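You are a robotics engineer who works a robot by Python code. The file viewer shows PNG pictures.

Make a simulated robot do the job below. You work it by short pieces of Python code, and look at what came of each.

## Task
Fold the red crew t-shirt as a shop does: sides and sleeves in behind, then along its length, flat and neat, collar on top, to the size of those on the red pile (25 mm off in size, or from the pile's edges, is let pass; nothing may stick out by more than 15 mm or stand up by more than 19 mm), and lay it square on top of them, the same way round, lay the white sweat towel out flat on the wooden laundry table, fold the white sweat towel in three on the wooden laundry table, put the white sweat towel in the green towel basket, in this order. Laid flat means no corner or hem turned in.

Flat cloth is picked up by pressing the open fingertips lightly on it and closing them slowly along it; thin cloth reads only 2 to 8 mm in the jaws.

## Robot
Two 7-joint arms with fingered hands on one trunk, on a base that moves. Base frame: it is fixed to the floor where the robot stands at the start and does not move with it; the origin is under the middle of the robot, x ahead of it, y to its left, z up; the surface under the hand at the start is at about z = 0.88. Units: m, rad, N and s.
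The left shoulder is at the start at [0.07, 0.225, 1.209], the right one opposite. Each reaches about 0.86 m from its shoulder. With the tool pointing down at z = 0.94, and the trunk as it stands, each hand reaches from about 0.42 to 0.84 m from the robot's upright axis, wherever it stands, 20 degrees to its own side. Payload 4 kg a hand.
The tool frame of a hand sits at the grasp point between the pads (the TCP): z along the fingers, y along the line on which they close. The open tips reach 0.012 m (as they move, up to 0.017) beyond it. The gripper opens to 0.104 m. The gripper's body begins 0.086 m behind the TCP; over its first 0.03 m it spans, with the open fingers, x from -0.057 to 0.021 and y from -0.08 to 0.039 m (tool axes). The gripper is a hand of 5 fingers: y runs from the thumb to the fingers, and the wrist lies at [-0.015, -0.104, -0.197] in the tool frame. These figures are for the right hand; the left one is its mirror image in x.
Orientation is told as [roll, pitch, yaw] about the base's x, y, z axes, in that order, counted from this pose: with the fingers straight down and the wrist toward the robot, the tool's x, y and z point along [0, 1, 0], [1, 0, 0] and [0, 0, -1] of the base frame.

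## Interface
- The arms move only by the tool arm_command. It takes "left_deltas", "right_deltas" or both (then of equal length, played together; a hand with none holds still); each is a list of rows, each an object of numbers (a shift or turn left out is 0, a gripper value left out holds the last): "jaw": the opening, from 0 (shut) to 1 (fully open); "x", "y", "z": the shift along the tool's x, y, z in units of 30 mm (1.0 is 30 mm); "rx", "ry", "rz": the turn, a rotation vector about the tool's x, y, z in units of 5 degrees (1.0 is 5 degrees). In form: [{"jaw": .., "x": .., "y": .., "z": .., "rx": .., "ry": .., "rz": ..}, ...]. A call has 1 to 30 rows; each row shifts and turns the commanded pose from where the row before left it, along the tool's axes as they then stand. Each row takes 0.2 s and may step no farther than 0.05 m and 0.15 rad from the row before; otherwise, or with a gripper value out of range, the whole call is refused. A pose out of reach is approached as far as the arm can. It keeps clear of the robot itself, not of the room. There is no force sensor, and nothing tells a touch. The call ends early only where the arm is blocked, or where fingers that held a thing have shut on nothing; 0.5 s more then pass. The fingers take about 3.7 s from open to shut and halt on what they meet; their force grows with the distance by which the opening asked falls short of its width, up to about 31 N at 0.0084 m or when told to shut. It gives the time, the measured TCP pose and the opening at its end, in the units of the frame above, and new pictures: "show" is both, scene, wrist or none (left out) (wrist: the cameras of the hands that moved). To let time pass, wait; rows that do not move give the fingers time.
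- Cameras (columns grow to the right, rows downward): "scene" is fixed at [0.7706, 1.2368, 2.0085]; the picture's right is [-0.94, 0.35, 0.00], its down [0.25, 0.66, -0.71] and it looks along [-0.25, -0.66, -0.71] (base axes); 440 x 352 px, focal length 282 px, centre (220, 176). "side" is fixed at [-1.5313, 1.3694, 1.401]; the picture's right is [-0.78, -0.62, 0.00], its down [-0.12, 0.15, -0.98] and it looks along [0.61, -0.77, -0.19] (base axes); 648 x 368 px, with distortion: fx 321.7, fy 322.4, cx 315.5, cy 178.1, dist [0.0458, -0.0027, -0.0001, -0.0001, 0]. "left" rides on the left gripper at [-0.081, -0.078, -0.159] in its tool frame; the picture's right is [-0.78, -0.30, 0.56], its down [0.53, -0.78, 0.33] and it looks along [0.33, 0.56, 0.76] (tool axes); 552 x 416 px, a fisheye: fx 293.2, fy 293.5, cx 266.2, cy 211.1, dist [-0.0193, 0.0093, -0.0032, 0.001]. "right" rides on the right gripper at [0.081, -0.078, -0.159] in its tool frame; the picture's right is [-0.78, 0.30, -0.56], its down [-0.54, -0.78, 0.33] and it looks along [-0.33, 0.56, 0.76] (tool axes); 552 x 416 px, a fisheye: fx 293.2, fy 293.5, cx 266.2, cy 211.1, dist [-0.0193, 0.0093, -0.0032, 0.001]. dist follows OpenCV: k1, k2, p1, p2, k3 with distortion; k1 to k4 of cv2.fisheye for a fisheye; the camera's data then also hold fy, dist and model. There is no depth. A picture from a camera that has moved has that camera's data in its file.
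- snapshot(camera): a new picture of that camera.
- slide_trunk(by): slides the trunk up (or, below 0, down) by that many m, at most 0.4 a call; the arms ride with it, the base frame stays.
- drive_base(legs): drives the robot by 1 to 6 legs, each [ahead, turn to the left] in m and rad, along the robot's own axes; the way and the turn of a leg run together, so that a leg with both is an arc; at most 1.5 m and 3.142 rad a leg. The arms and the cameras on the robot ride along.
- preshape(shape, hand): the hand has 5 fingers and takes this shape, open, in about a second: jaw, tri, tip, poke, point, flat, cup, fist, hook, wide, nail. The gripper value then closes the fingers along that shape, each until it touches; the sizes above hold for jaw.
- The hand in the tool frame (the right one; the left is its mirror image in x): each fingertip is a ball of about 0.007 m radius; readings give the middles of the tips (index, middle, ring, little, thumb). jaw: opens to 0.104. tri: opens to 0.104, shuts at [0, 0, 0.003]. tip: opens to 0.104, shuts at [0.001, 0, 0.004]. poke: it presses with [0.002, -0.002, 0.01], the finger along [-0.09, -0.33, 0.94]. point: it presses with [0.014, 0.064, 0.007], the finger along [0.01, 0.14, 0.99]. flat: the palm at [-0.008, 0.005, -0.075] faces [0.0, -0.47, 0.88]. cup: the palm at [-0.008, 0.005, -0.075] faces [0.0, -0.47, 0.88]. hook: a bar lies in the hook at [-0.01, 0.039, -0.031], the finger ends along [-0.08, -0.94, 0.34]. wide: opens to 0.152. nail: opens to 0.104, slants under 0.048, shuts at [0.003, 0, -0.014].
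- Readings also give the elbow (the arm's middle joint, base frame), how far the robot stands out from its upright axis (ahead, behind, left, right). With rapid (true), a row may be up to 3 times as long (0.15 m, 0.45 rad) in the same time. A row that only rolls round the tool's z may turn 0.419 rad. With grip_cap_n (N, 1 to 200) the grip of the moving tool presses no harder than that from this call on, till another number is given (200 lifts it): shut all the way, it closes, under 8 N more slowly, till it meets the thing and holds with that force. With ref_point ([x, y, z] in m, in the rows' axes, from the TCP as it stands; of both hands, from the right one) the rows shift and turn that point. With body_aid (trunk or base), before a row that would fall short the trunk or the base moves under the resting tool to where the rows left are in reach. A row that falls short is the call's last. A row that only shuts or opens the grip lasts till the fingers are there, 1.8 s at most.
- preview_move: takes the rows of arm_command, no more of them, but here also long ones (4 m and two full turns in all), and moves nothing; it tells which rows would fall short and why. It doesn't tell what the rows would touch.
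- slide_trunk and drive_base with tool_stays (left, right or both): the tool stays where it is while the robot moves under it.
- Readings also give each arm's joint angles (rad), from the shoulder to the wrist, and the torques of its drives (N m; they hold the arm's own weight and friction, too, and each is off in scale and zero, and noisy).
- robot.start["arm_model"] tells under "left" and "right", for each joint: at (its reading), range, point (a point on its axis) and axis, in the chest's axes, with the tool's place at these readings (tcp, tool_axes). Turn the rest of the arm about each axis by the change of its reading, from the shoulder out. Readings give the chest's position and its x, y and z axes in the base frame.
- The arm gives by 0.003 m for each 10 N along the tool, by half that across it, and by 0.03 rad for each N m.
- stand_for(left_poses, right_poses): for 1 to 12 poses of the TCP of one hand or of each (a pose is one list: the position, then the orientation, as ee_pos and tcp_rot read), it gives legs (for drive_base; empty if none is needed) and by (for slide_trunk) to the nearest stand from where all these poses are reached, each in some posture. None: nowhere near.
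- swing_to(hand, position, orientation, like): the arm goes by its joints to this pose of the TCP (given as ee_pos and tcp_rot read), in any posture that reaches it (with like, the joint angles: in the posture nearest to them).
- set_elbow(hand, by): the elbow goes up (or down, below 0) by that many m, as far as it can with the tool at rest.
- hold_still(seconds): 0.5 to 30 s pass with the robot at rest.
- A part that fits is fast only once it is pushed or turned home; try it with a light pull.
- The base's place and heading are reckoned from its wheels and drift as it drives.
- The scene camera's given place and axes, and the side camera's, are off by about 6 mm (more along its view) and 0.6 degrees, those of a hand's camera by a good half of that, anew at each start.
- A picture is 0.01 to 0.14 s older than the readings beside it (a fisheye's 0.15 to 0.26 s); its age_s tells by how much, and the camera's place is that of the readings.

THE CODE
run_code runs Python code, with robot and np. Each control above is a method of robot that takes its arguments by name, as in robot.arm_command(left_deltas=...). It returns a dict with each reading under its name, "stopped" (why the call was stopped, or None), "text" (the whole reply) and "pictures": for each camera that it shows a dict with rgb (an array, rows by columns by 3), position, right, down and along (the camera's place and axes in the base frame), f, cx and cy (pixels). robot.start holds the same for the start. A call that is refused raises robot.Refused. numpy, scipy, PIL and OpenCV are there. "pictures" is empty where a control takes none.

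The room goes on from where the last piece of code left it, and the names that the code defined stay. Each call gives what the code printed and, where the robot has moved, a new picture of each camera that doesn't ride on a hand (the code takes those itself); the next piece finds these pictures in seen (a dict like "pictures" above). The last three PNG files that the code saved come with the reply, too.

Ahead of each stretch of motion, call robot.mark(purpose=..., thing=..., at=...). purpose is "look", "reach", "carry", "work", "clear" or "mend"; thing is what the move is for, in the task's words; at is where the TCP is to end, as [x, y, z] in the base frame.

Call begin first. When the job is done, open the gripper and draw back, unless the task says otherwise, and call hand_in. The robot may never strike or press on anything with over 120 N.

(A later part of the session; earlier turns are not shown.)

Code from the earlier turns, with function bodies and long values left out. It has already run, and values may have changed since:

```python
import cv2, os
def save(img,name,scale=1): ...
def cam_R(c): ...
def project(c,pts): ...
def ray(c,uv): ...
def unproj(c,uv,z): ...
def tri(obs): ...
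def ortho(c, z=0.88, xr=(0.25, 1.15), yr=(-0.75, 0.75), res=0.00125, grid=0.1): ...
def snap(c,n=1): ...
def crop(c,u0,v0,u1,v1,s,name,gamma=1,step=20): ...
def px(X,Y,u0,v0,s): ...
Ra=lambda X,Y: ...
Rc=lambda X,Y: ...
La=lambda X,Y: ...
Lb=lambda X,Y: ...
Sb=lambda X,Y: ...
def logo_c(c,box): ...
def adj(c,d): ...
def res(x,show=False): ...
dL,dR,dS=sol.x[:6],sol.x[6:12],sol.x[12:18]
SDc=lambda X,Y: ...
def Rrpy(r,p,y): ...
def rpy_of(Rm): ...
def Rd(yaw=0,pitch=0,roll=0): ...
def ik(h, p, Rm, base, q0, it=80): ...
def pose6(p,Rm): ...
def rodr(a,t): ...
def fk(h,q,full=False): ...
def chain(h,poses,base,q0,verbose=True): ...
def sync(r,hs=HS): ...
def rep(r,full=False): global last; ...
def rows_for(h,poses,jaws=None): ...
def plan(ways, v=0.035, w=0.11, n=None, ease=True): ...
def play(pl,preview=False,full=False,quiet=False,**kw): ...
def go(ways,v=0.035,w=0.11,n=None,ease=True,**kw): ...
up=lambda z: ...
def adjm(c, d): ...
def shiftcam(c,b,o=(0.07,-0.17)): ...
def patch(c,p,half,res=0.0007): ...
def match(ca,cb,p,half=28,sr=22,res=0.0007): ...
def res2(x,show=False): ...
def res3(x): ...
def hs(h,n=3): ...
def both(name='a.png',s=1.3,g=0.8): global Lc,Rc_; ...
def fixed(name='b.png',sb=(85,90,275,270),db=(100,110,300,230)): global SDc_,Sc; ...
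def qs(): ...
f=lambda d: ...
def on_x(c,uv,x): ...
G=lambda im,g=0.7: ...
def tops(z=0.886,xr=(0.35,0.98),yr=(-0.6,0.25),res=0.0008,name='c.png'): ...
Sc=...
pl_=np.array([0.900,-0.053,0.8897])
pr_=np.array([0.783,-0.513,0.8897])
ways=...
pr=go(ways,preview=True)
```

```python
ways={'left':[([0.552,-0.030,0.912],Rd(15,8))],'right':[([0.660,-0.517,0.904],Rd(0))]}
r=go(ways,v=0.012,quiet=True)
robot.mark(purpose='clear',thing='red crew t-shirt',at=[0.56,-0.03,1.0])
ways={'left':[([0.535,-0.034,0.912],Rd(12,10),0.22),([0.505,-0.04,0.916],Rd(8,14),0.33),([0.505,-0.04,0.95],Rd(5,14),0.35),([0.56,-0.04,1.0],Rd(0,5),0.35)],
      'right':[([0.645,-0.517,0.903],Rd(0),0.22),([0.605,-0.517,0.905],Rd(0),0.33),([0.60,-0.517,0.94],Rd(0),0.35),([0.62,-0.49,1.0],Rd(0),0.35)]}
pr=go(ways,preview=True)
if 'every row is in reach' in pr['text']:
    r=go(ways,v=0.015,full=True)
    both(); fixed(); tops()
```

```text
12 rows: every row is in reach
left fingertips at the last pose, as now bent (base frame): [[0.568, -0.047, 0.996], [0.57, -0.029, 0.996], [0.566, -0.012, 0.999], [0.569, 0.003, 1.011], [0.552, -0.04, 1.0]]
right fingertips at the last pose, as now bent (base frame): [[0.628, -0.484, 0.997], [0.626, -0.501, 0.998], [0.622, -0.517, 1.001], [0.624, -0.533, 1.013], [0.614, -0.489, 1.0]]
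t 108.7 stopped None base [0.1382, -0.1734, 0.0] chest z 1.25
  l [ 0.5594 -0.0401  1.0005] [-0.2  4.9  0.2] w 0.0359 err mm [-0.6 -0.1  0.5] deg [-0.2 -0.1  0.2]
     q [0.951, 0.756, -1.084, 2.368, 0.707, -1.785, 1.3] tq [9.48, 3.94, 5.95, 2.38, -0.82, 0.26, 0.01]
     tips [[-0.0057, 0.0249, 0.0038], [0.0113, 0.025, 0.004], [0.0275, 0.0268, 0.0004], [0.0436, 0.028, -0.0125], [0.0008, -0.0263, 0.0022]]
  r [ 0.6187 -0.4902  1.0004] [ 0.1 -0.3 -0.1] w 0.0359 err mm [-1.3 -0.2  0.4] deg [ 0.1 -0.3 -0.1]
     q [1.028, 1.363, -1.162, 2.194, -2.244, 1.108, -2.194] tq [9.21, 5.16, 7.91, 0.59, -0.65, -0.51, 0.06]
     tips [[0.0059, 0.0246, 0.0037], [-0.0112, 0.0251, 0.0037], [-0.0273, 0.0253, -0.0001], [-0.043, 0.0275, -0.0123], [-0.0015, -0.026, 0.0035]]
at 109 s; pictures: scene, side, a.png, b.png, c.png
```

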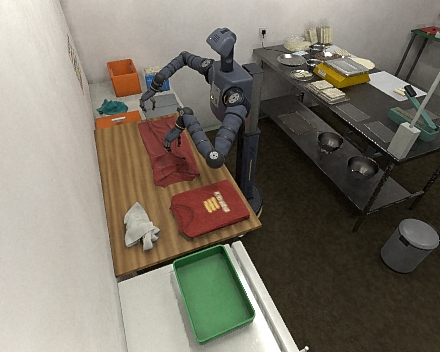

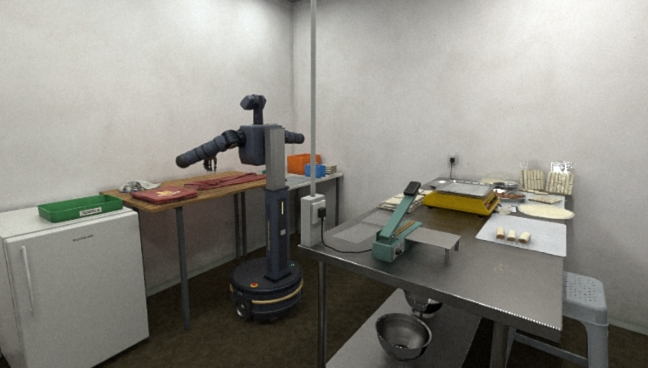

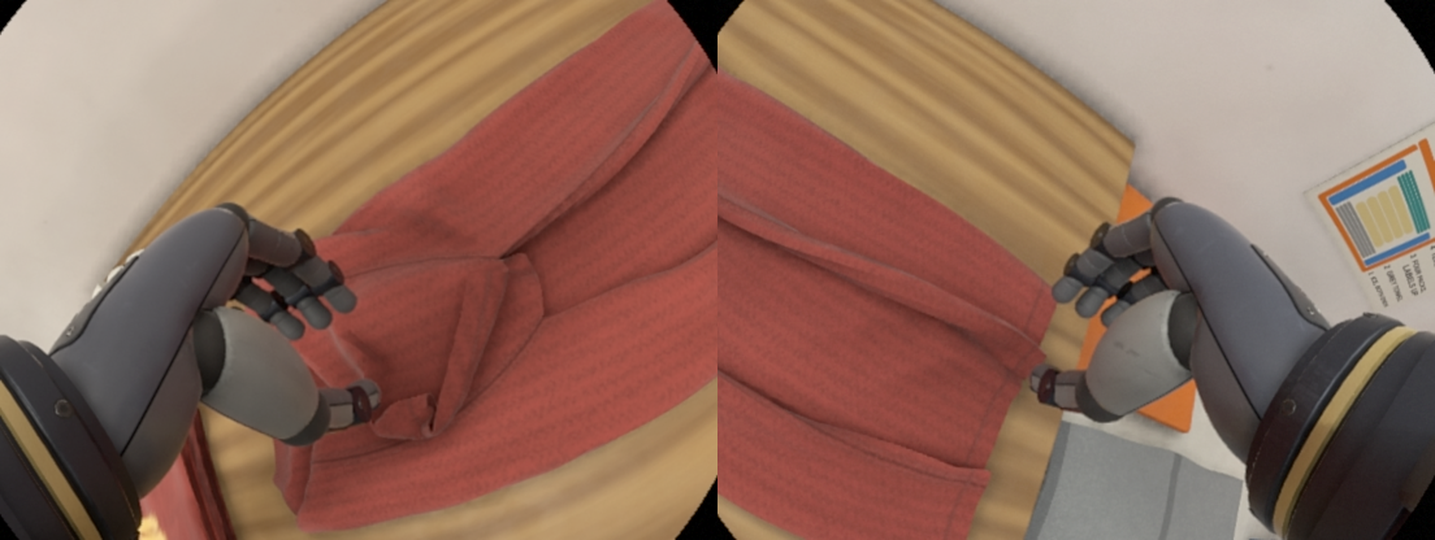

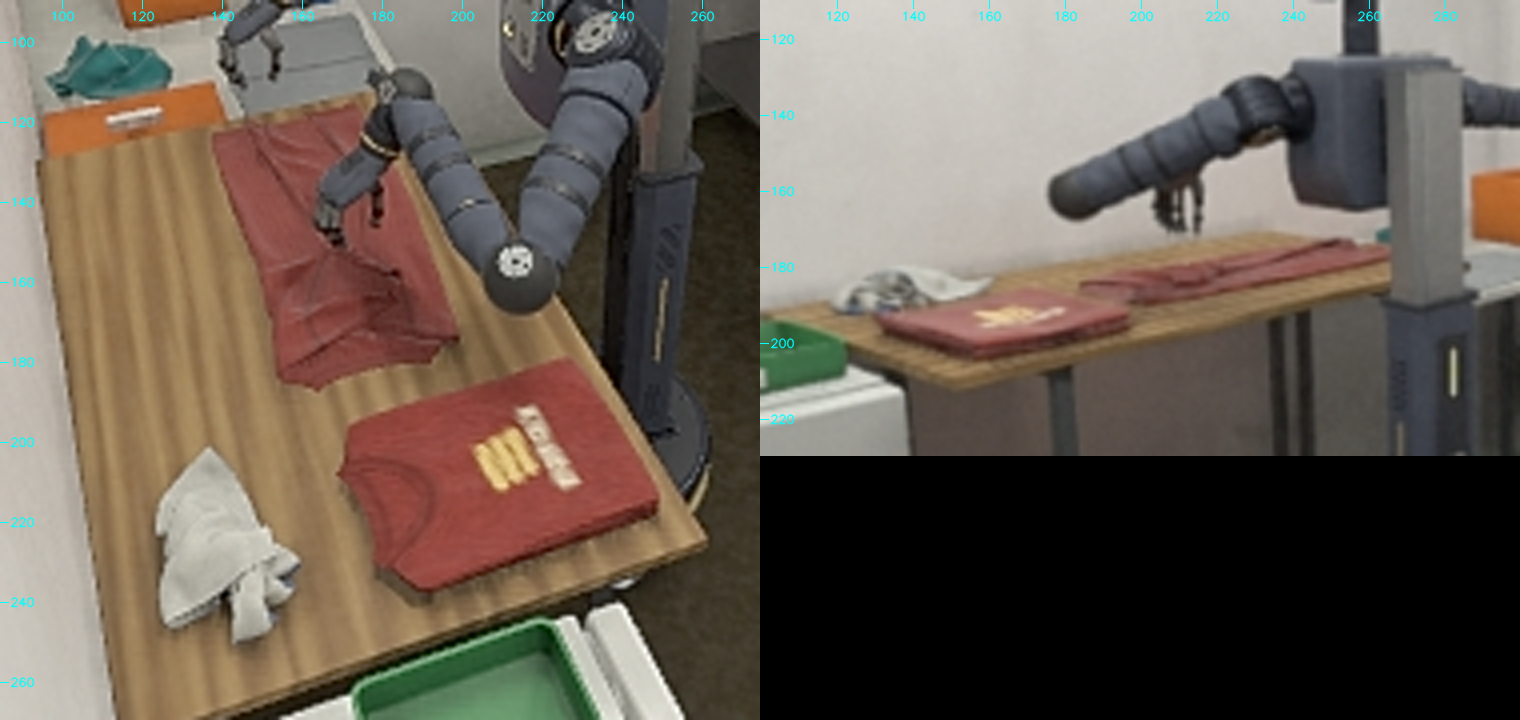

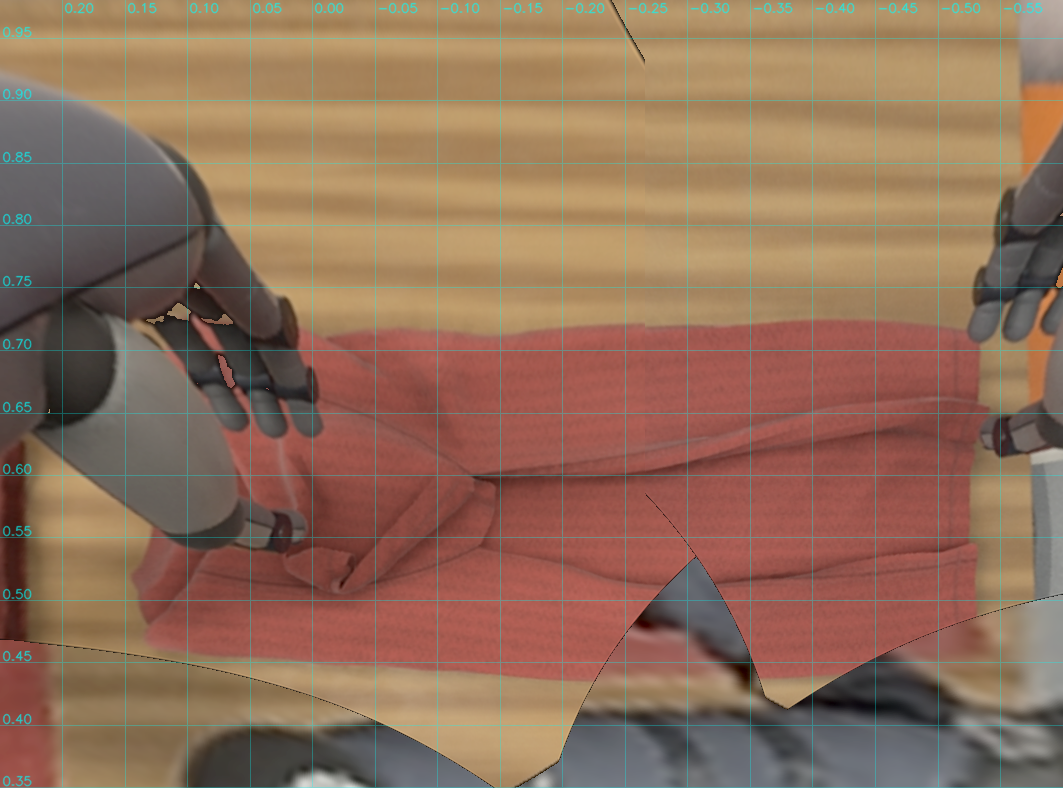

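```python
def enh(im,s=12):
    f=im.astype(np.float32); g=f[...,0]; m=cv2.GaussianBlur(g,(0,0),s*3)
    return np.clip(f*((g/(m+1))**1.5*190/(m+1))[...,None],0,255).astype(np.uint8)
def crop2(c,u0,v0,u1,v1,s,name,step=20):
    c=dict(c); c['rgb']=enh(c['rgb']); crop(c,u0,v0,u1,v1,s,name,1,step)
Lc,Rc_=hs('left',8),hs('right',8)
crop2(Lc,200,130,480,416,3.6,'a.png'); crop2(Rc_,0,90,290,416,3.2,'b.png')
```

```text
at 109 s; pictures: a.png, b.png
```

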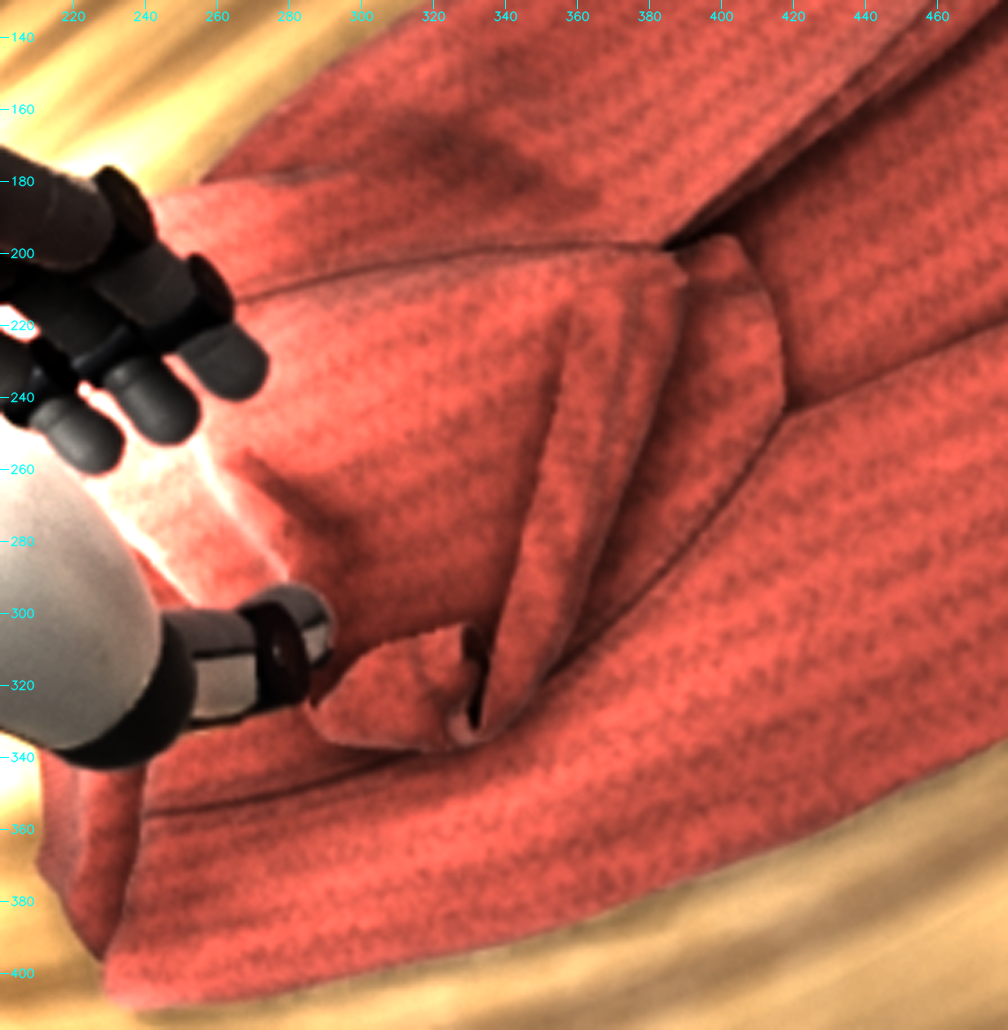

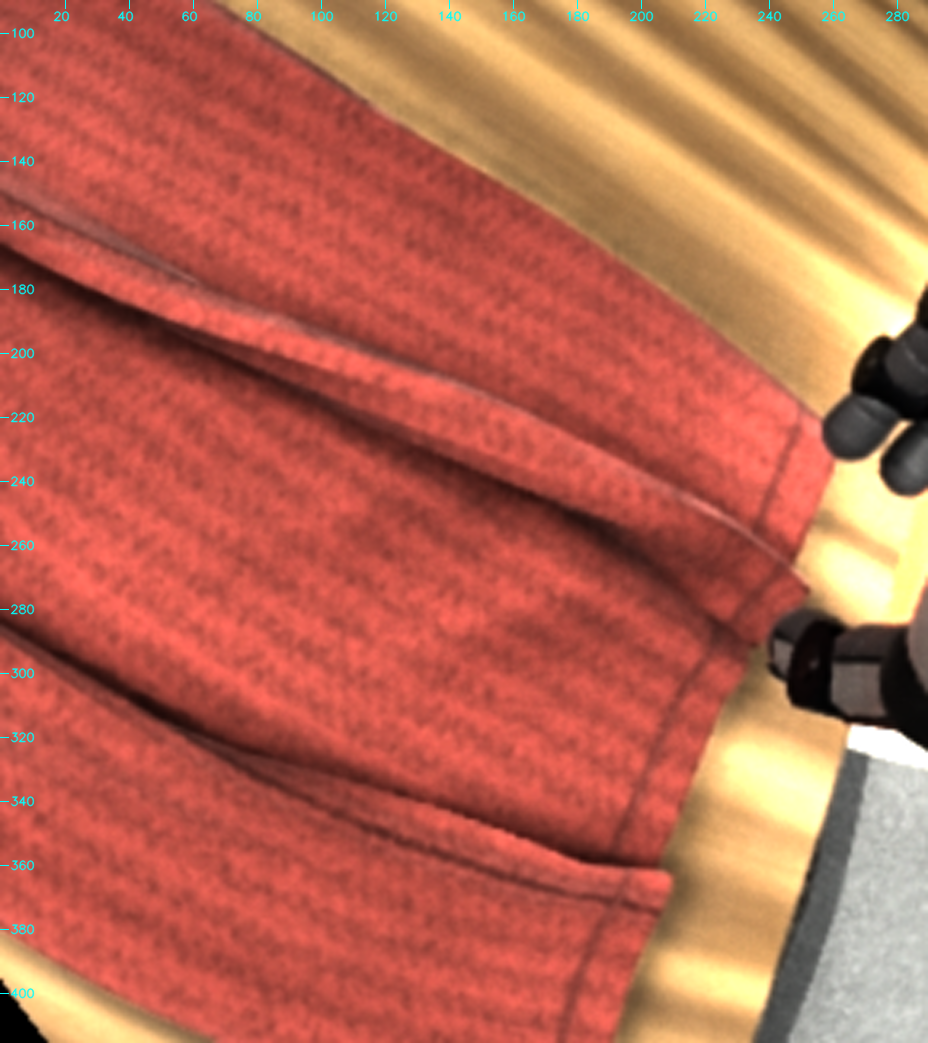

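```python
La_,Ra_=Lc,Rc_
robot.mark(purpose='work',thing='red crew t-shirt',at=[0.62,-0.04,0.95])
r=go({'left':[([0.635,-0.005,0.975],Rd(0,0),0.35)],'right':[([0.70,-0.50,0.97],Rd(0),0.35)]},v=0.025)
Lc,Rc_=hs('left',8),hs('right',8)
def sweep(cs,xr,yr,zr=(0.876,0.93),res=0.001,dz=0.001,win=7,hp=4):
    xs=np.arange(xr[1],xr[0],-res); ys=np.arange(yr[1],yr[0],-res); X,Y=np.meshgrid(xs,ys,indexing='ij'); zs=np.arange(zr[0],zr[1],dz)
    gs=[]
    for c in cs:
        g=np.log(c['rgb'].astype(np.float32).sum(-1)+10); rgb=c['rgb'].astype(float)
        gs.append(g)
    sc=[]
    for z in zs:
        ims=[];oks=[]
        for c,g in zip(cs,gs):
            uv=project(c,np.stack([X,Y,np.full_like(X,z)],-1)).astype(np.float32)
            a=cv2.remap(g,uv[...,0],uv[...,1],cv2.INTER_CUBIC); ok=(uv[...,0]>1)&(uv[...,1]>1)&(uv[...,0]<g.shape[1]-2)&(uv[...,1]<g.shape[0]-2)
            a=cv2.GaussianBlur(a,(0,0),0.8)-cv2.GaussianBlur(a,(0,0),hp); a=a/np.sqrt(cv2.GaussianBlur(a*a,(0,0),3)+1e-5); ims.append(a*ok); oks.append(ok)
        s=0;n=0
        for i in range(len(cs)):
            for j in range(i): s=s+cv2.GaussianBlur(ims[i]*ims[j],(0,0),win); n=n+1
        sc.append(s/n)
    sc=np.array(sc); return zs[sc.argmax(0)],sc.max(0),xs,ys
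def hmap(cs,xr,yr,z0=0.88,zr=(0.876,0.93),thr=0.25,s=2.5,step=0.02,**kw):
    Z,Q,xs,ys=sweep(cs,xr,yr,zr,**kw); res=xs[0]-xs[1]
    col=cv2.applyColorMap(np.clip((Z-z0)/(zr[1]-z0)*255,0,255).astype(np.uint8),cv2.COLORMAP_TURBO)[...,::-1].copy(); col[Q<thr]=0
    X,Y=np.meshgrid(xs,ys,indexing='ij'); uv=project(cs[0],np.stack([X,Y,np.where(Q<thr,z0+0.006,Z)],-1)).astype(np.float32); tex=cv2.remap(enh(cs[0]['rgb']),uv[...,0],uv[...,1],cv2.INTER_CUBIC)
    im=cv2.resize(cv2.addWeighted(col,0.55,np.repeat(tex[...,:1],3,-1),0.45,0),None,fx=s,fy=s,interpolation=cv2.INTER_LINEAR)
    for x in np.arange(np.ceil(xr[0]/step)*step,xr[1],step):
        i=int(round((xr[1]-x)/res)); cv2.putText(im,'%.2f'%x,(1,int(i*s)+4),0,0.38,(255,255,0),1,cv2.LINE_AA)
        for y in np.arange(np.ceil(yr[0]/step)*step,yr[1]-0.015,step):
            j=int(round((yr[1]-y)/res))
            if i<len(xs) and j<len(ys) and Q[i,j]>thr: cv2.putText(im,'%d'%round((Z[i,j]-z0)*1000),(int(j*s)-6,int(i*s)+4),0,0.38,(255,255,255),1,cv2.LINE_AA)
    for y in np.arange(np.ceil(yr[0]/(2*step))*2*step,yr[1],2*step): cv2.putText(im,'%.2f'%y,(int((yr[1]-y)/res*s)-15,11),0,0.38,(255,255,0),1,cv2.LINE_AA)
    return im
save(np.hstack([hmap([La_,Lc],(0.42,0.76),(-0.26,0.10),s=2.2),hmap([Ra_,Rc_],(0.42,0.76),(-0.55,-0.24),s=2.2)]),'c.png')
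crop2(Lc,200,130,480,416,3,'a.png')
```

```text
t 111.1 stopped None base [0.1382, -0.1734, 0.0] chest z 1.2498
  l [ 0.6337 -0.005   0.9746] [0.1 0.1 0. ] w 0.0359 err mm [-1.3 -0.  -0.4] deg [ 0.1  0.1 -0. ]
  r [ 0.698  -0.5007  0.9712] [ 0.1 -0.3 -0.1] w 0.0359 err mm [-2.  -0.7  1.2] deg [ 0.1 -0.3 -0.1]
at 111 s; pictures: scene, side, c.png, a.png
```

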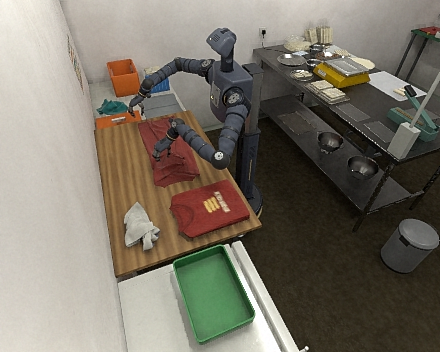

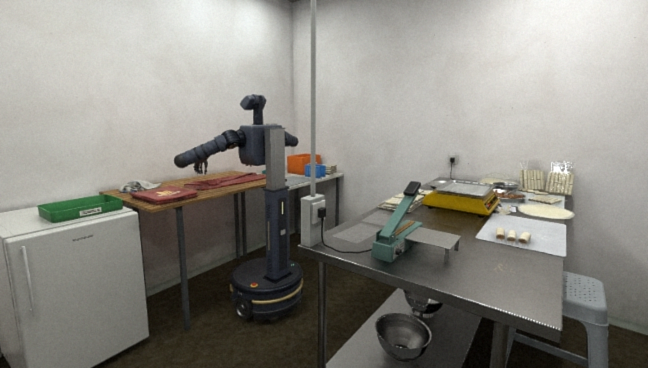

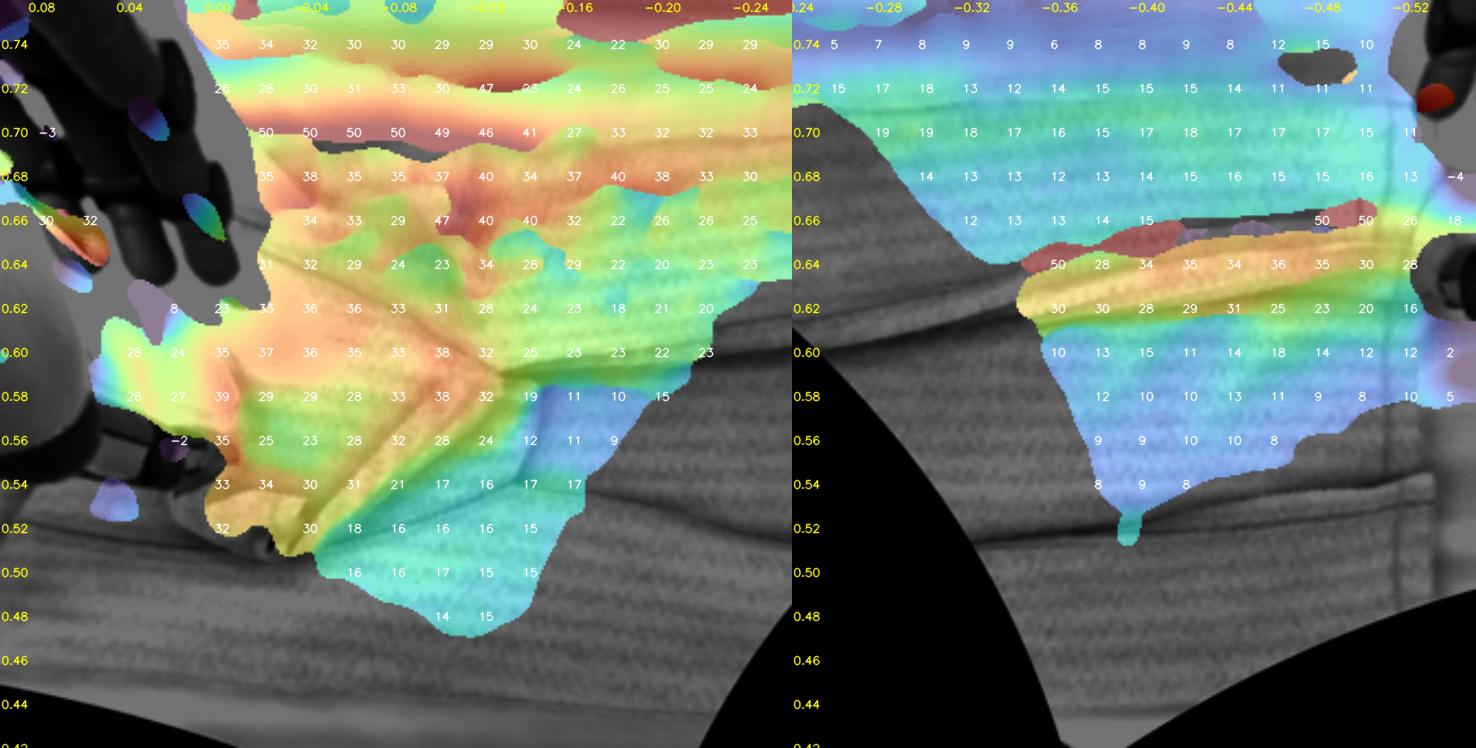

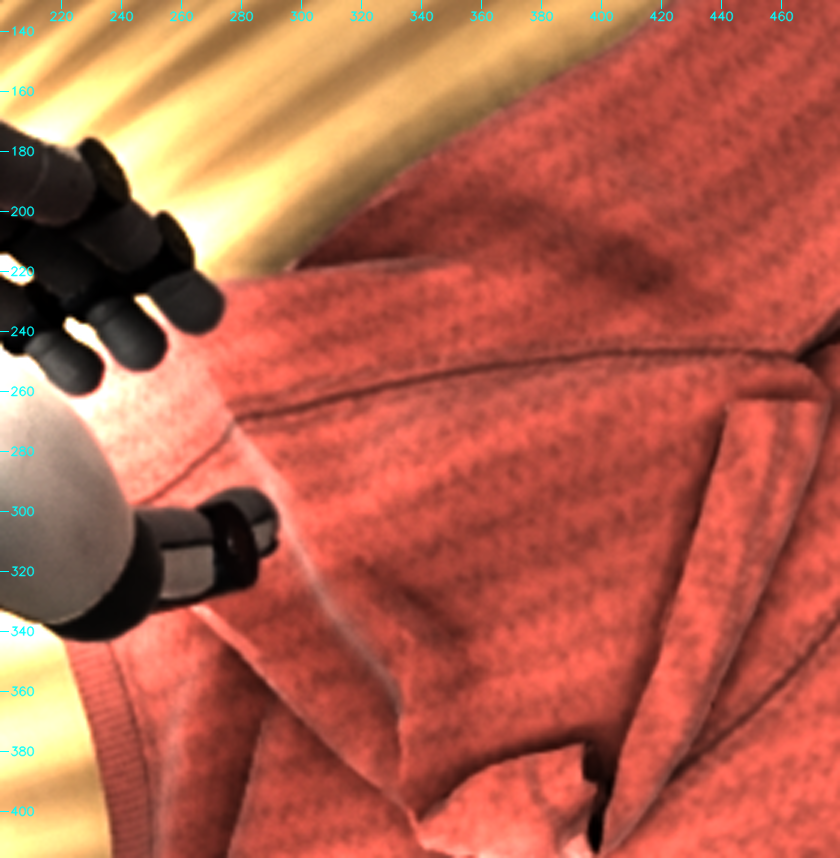

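```python
ways={'left':[([0.588,-0.025,0.935],Rd(-40),0.45),([0.583,-0.029,0.907],Rd(-45),0.45),([0.548,-0.066,0.905],Rd(-45),0.45),([0.512,-0.104,0.904],Rd(-45),0.45),([0.51,-0.10,0.94],Rd(-38),0.45),([0.55,0.0,0.99],Rd(-15),0.45),([0.58,0.06,1.02],Rd(0),0.45)],
      'right':[([0.695,-0.503,0.93],Rd(0),0.05),([0.685,-0.505,0.905],Rd(0),0.05),([0.618,-0.497,0.903],Rd(0),0.05),([0.605,-0.42,0.903],Rd(0),0.05),([0.595,-0.33,0.903],Rd(0),0.05),([0.578,-0.25,0.904],Rd(0,3),0.05),([0.57,-0.30,0.99],Rd(0,5),0.3)]}
pr=go(ways,v=0.02,preview=True)
if 'every row is in reach' in pr['text']:
    r=go(ways,v=0.02,full=False)
    both(); fixed(); tops()
```

```text
33 rows: every row is in reach
left fingertips at the last pose, as now bent (base frame): [[0.603, 0.054, 1.016], [0.603, 0.071, 1.016], [0.604, 0.088, 1.02], [0.606, 0.103, 1.032], [0.552, 0.061, 1.017]]
right fingertips at the last pose, as now bent (base frame): [[0.593, -0.294, 0.985], [0.593, -0.311, 0.985], [0.595, -0.327, 0.988], [0.597, -0.343, 1.0], [0.543, -0.301, 0.99]]
t 118.7 stopped None base [0.1382, -0.1734, 0.0] chest z 1.2496
  l [0.5782 0.0603 1.02  ] [-0.3 -0.2  0. ] w 0.0456 err mm [-1.8  0.3  0. ] deg [-0.3 -0.2 -0. ]
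  r [ 0.5682 -0.3002  0.9908] [-0.2  4.6  0.1] w 0.0308 err mm [-1.8 -0.2  0.8] deg [-0.2 -0.4  0.1]
at 119 s; pictures: scene, side, a.png, b.png, c.png
```

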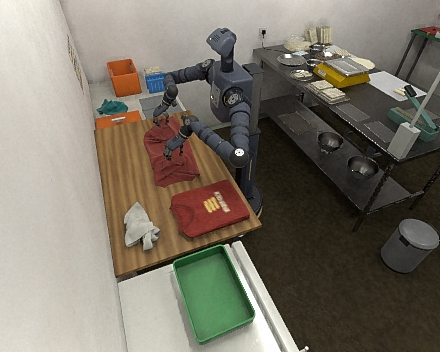

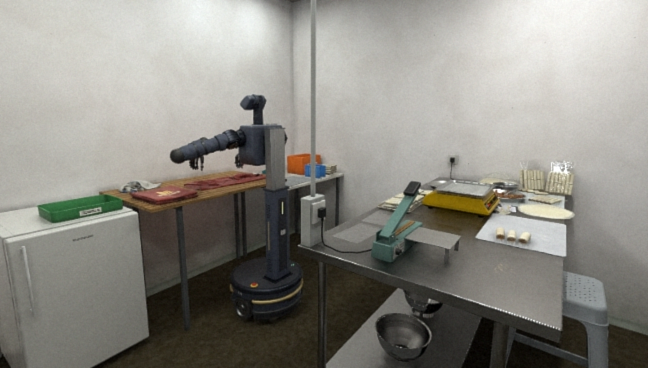

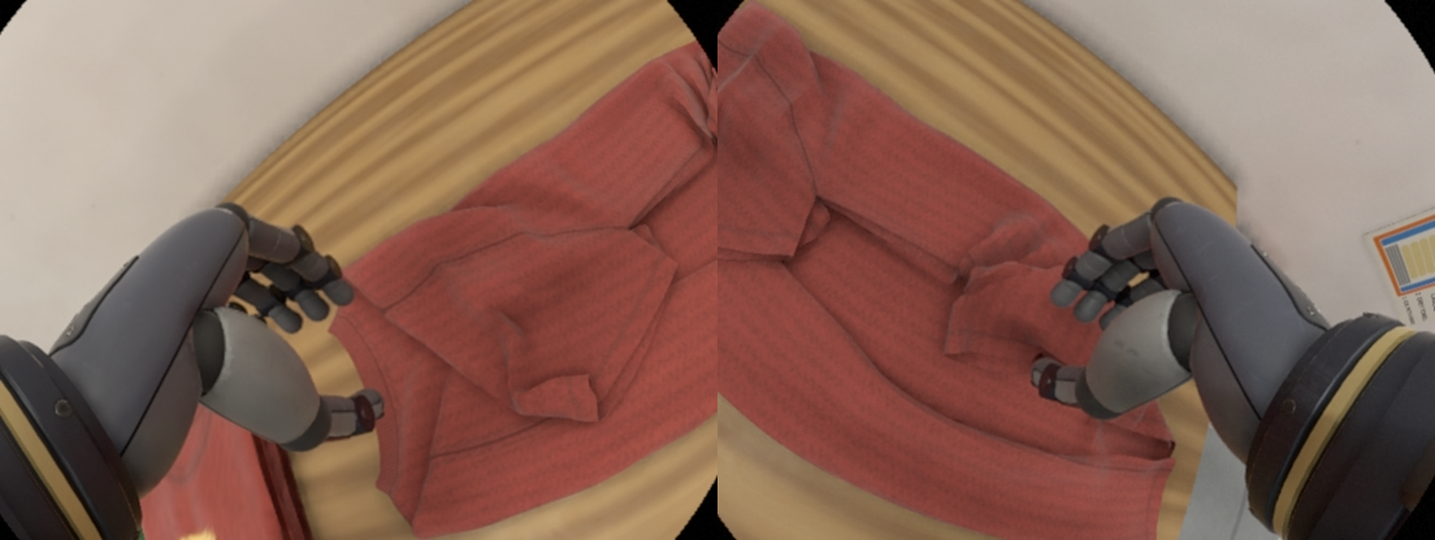

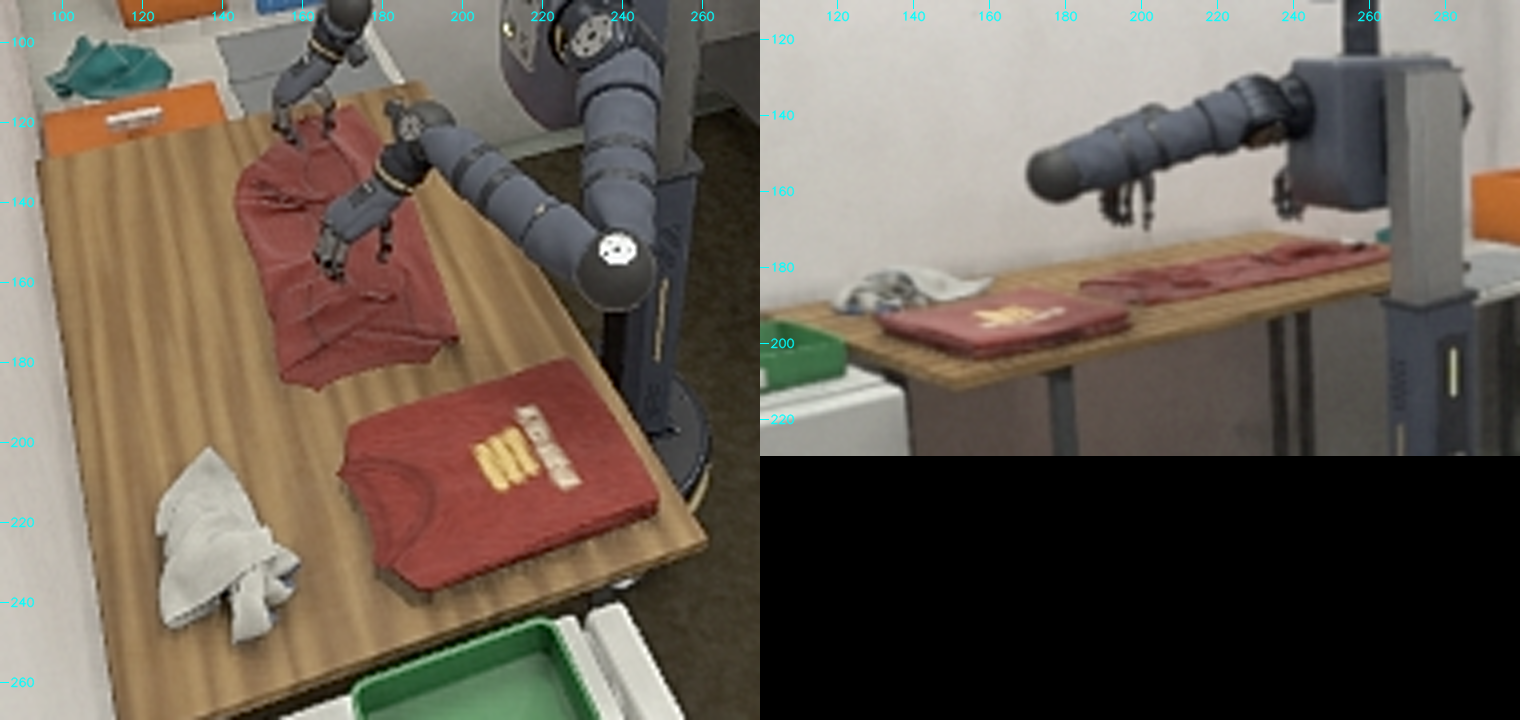

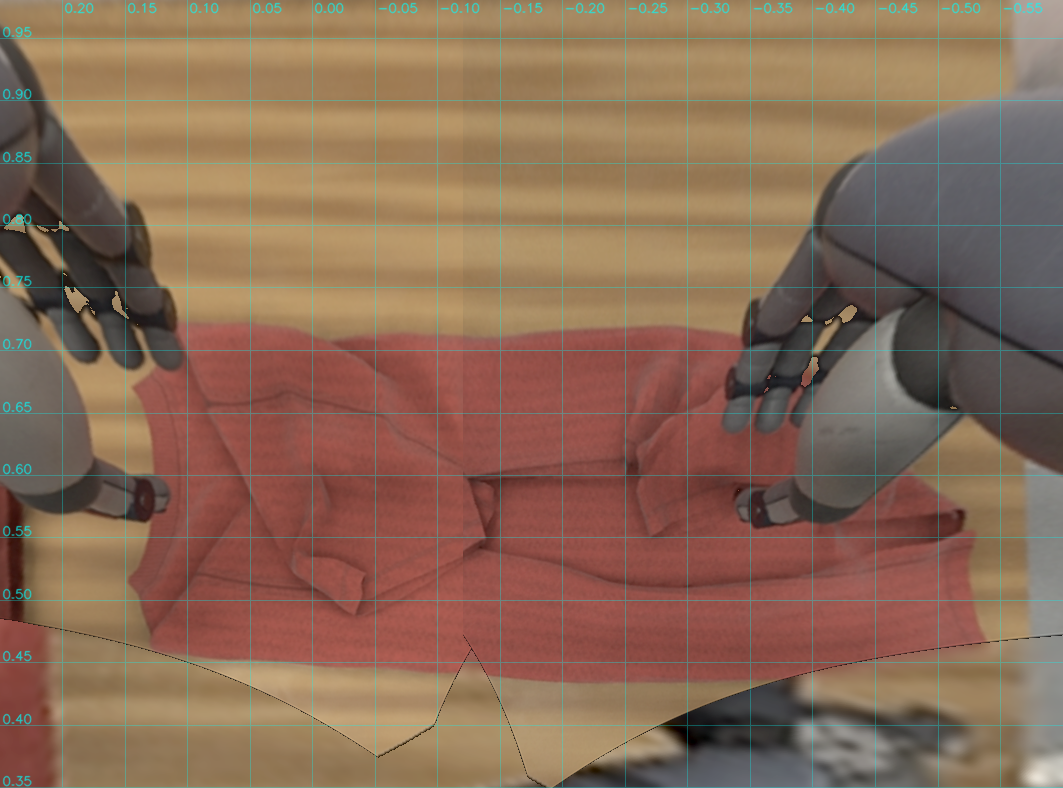

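```python
Rc_=hs('right',8); crop2(Rc_,110,130,380,400,3.6,'a.png')
Sc=adj(snap('scene',10),dS); crop2(Sc,130,105,200,165,12,'b.png',10)
```

```text
at 119 s; pictures: a.png, b.png
```

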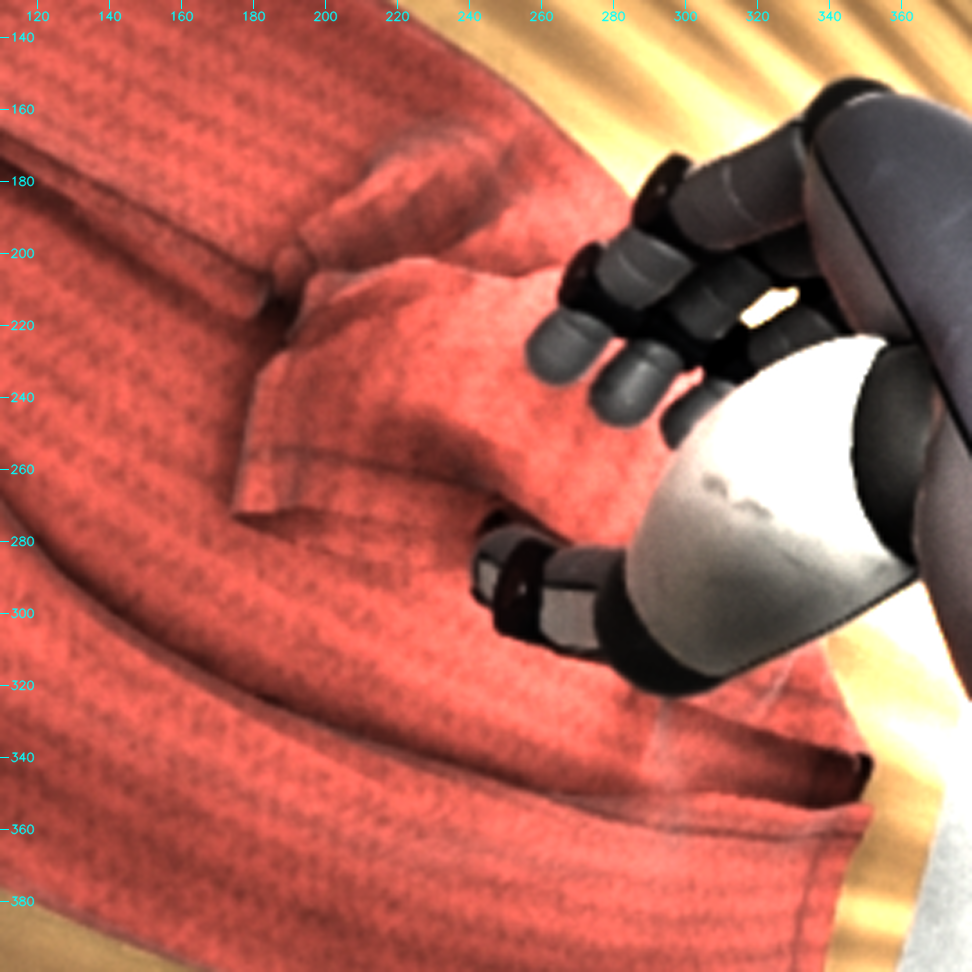

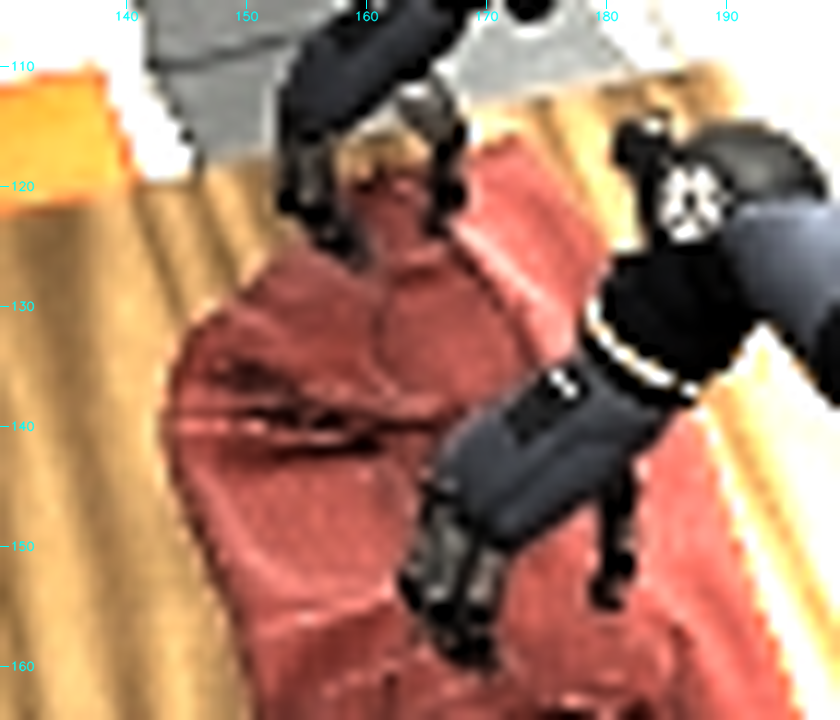

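```python
robot.mark(purpose='mend',thing='red crew t-shirt',at=[0.578,-0.298,0.895])
Ra_=Rc_
ways={'right':[([0.582,-0.302,0.94],Rd(-78),0.3)]}
pr=go(ways,preview=True)
if 'every row is in reach' in pr['text']:
    r=go(ways,w=0.14,full=True)
    Rc_=hs('right',8); crop2(Rc_,60,110,360,400,3.2,'a.png')
    save(hmap([Rc_,Ra_],(0.48,0.76),(-0.46,-0.20),s=3),'c.png')
```

```text
15 rows: every row is in reach
right fingertips at the last pose, as now bent (base frame): [[0.591, -0.322, 0.937], [0.575, -0.326, 0.937], [0.559, -0.33, 0.941], [0.544, -0.335, 0.953], [0.576, -0.28, 0.938]]
t 121.6 stopped None base [0.1382, -0.1734, 0.0] chest z 1.2502
  l [0.5784 0.0601 1.0197] [-0.3 -0.2  0. ] w 0.0456 err mm [-1.6  0.1 -0.3] deg [-0.3 -0.2 -0. ]
     q [0.852, 1.136, -0.909, 2.403, 0.787, -1.484, 1.117] tq [8.27, 7.37, 6.84, 1.43, -0.77, 0.36, -0.08]
     tips [[-0.0063, 0.0301, 0.0041], [0.0107, 0.0294, 0.0037], [0.0283, 0.0305, -0.0004], [0.0431, 0.0334, -0.0115], [-0.0004, -0.0313, 0.0026]]
  r [ 0.5808 -0.3016  0.9406] [  0.2  -0.2 -78.3] w 0.0308 err mm [-1.2  0.4  0.6] deg [-0.1 -0.2 -0.3]
     q [1.454, 0.386, -1.801, 1.902, -1.918, 1.981, -0.239] tq [15.05, -1.37, 6.9, 0.92, -0.33, 0.65, 0.05]
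     tips [[0.0056, 0.0221, 0.0039], [-0.0109, 0.0215, 0.0041], [-0.0271, 0.0232, 0.0002], [-0.043, 0.0246, -0.0119], [-0.001, -0.0229, 0.0033]]
at 122 s; pictures: scene, side, a.png, c.png
```

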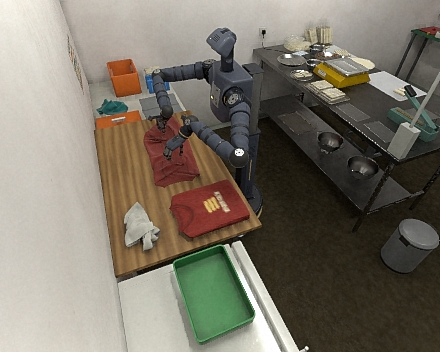

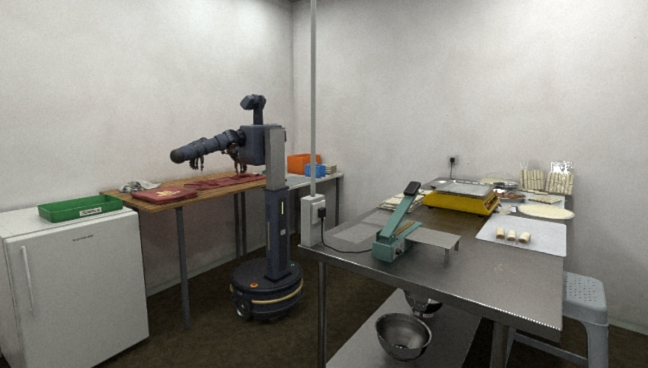

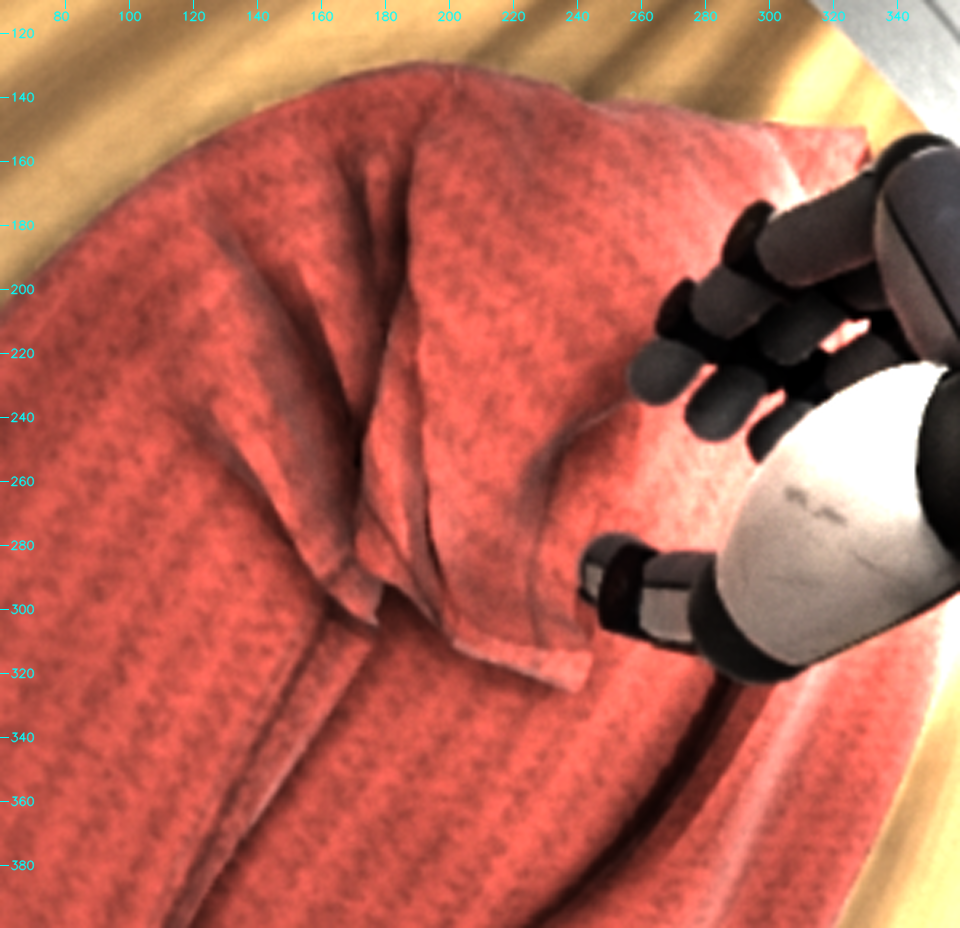

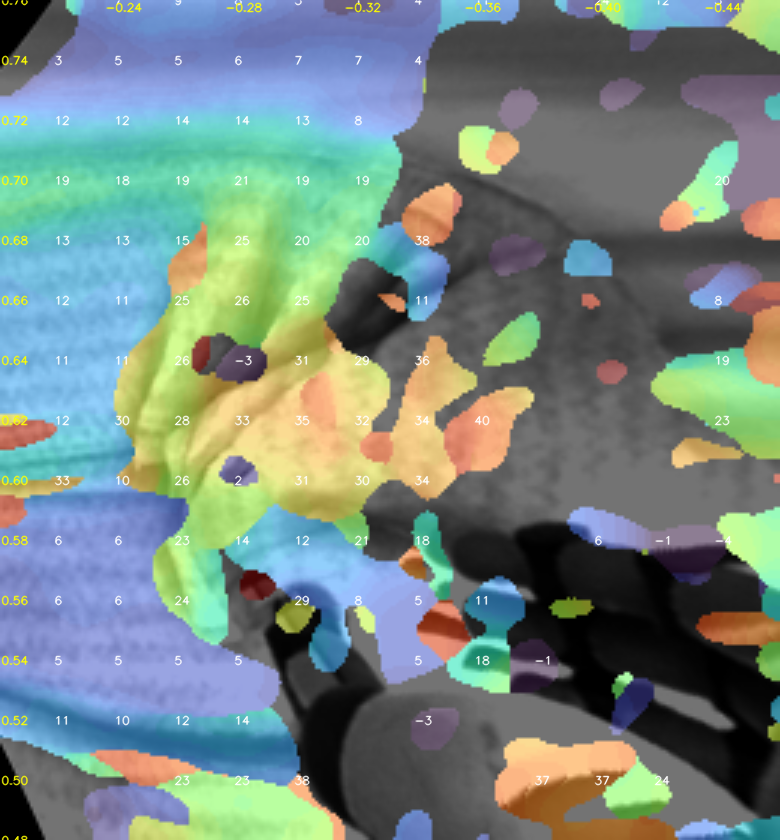

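```python
p=np.array([0.574,-0.266,0.8975])
ways={'right':[(p+[0,0.006,0.03],Rd(-80),0.33),(p,Rd(-80),0.33)]}
r=go(ways,v=0.02,body_aid='trunk')
Rc_=hs('right',4); crop2(Rc_,160,170,340,350,3.5,'a.png')
r=go({'right':[(p,Rd(-80),0.0)]},n=6,ease=False,grip_cap_n=10)
r=go({'right':[([0.59,-0.29,0.94],Rd(-70)),([0.635,-0.37,0.965],Rd(-45))]},v=0.025,full=True)
Rc_=hs('right',4); crop2(Rc_,0,60,360,400,2.5,'b.png')
Sc=adj(snap('scene',6),dS); crop2(Sc,125,95,205,175,9,'c.png',10)
```

```text
t 123.3 stopped None base [0.1382, -0.1734, 0.0] chest z 1.2497
  l [0.5784 0.06   1.0193] [-0.3 -0.2  0. ] w 0.0456 err mm [-1.6  0.  -0.7] deg [-0.3 -0.2 -0. ]
  r [ 0.573  -0.266   0.8977] [  0.1  -0.3 -79.8] w 0.0347 err mm [-1.   0.   0.2] deg [-0.3 -0.2  0.2]
t 126.7 stopped None base [0.1382, -0.1734, 0.0] chest z 1.2497
  l [0.5784 0.06   1.0194] [-0.3 -0.2  0. ] w 0.0456 err mm [-1.6  0.  -0.6] deg [-0.3 -0.2 -0. ]
  r [ 0.573  -0.266   0.8978] [  0.2  -0.3 -79.8] w 0.0101 err mm [-1.   0.   0.3] deg [-0.3 -0.2  0.2]
t 129.0 stopped None base [0.1382, -0.1734, 0.0] chest z 1.2497
  l [0.5784 0.06   1.0194] [-0.3 -0.2  0. ] w 0.0456 err mm [-1.6  0.  -0.6] deg [-0.3 -0.2 -0. ]
     q [0.867, 1.141, -0.927, 2.403, 0.791, -1.478, 1.122] tq [8.09, 6.14, 6.47, 1.36, -0.81, 0.25, -0.05]
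     tips [[-0.0063, 0.0301, 0.0041], [0.0107, 0.0294, 0.0037], [0.0283, 0.0305, -0.0004], [0.0431, 0.0334, -0.0115], [-0.0004, -0.0313, 0.0026]]
  r [ 0.6333 -0.3705  0.9655] [  0.1  -0.2 -45. ] w 0.0101 err mm [-1.7 -0.5  0.5] deg [-0.  -0.2  0. ]
     q [1.808, 0.62, -2.147, 2.065, -2.122, 1.515, -0.817] tq [14.93, -2.29, 6.6, -0.06, -0.59, 0.63, 0.06]
     tips [[0.0062, 0.0105, 0.003], [-0.0118, 0.0114, 0.0028], [-0.0273, 0.0079, 0.0011], [-0.0431, 0.01, -0.0125], [0.0007, -0.0046, -0.0002]]
at 129 s; pictures: scene, side, a.png, b.png, c.png
```

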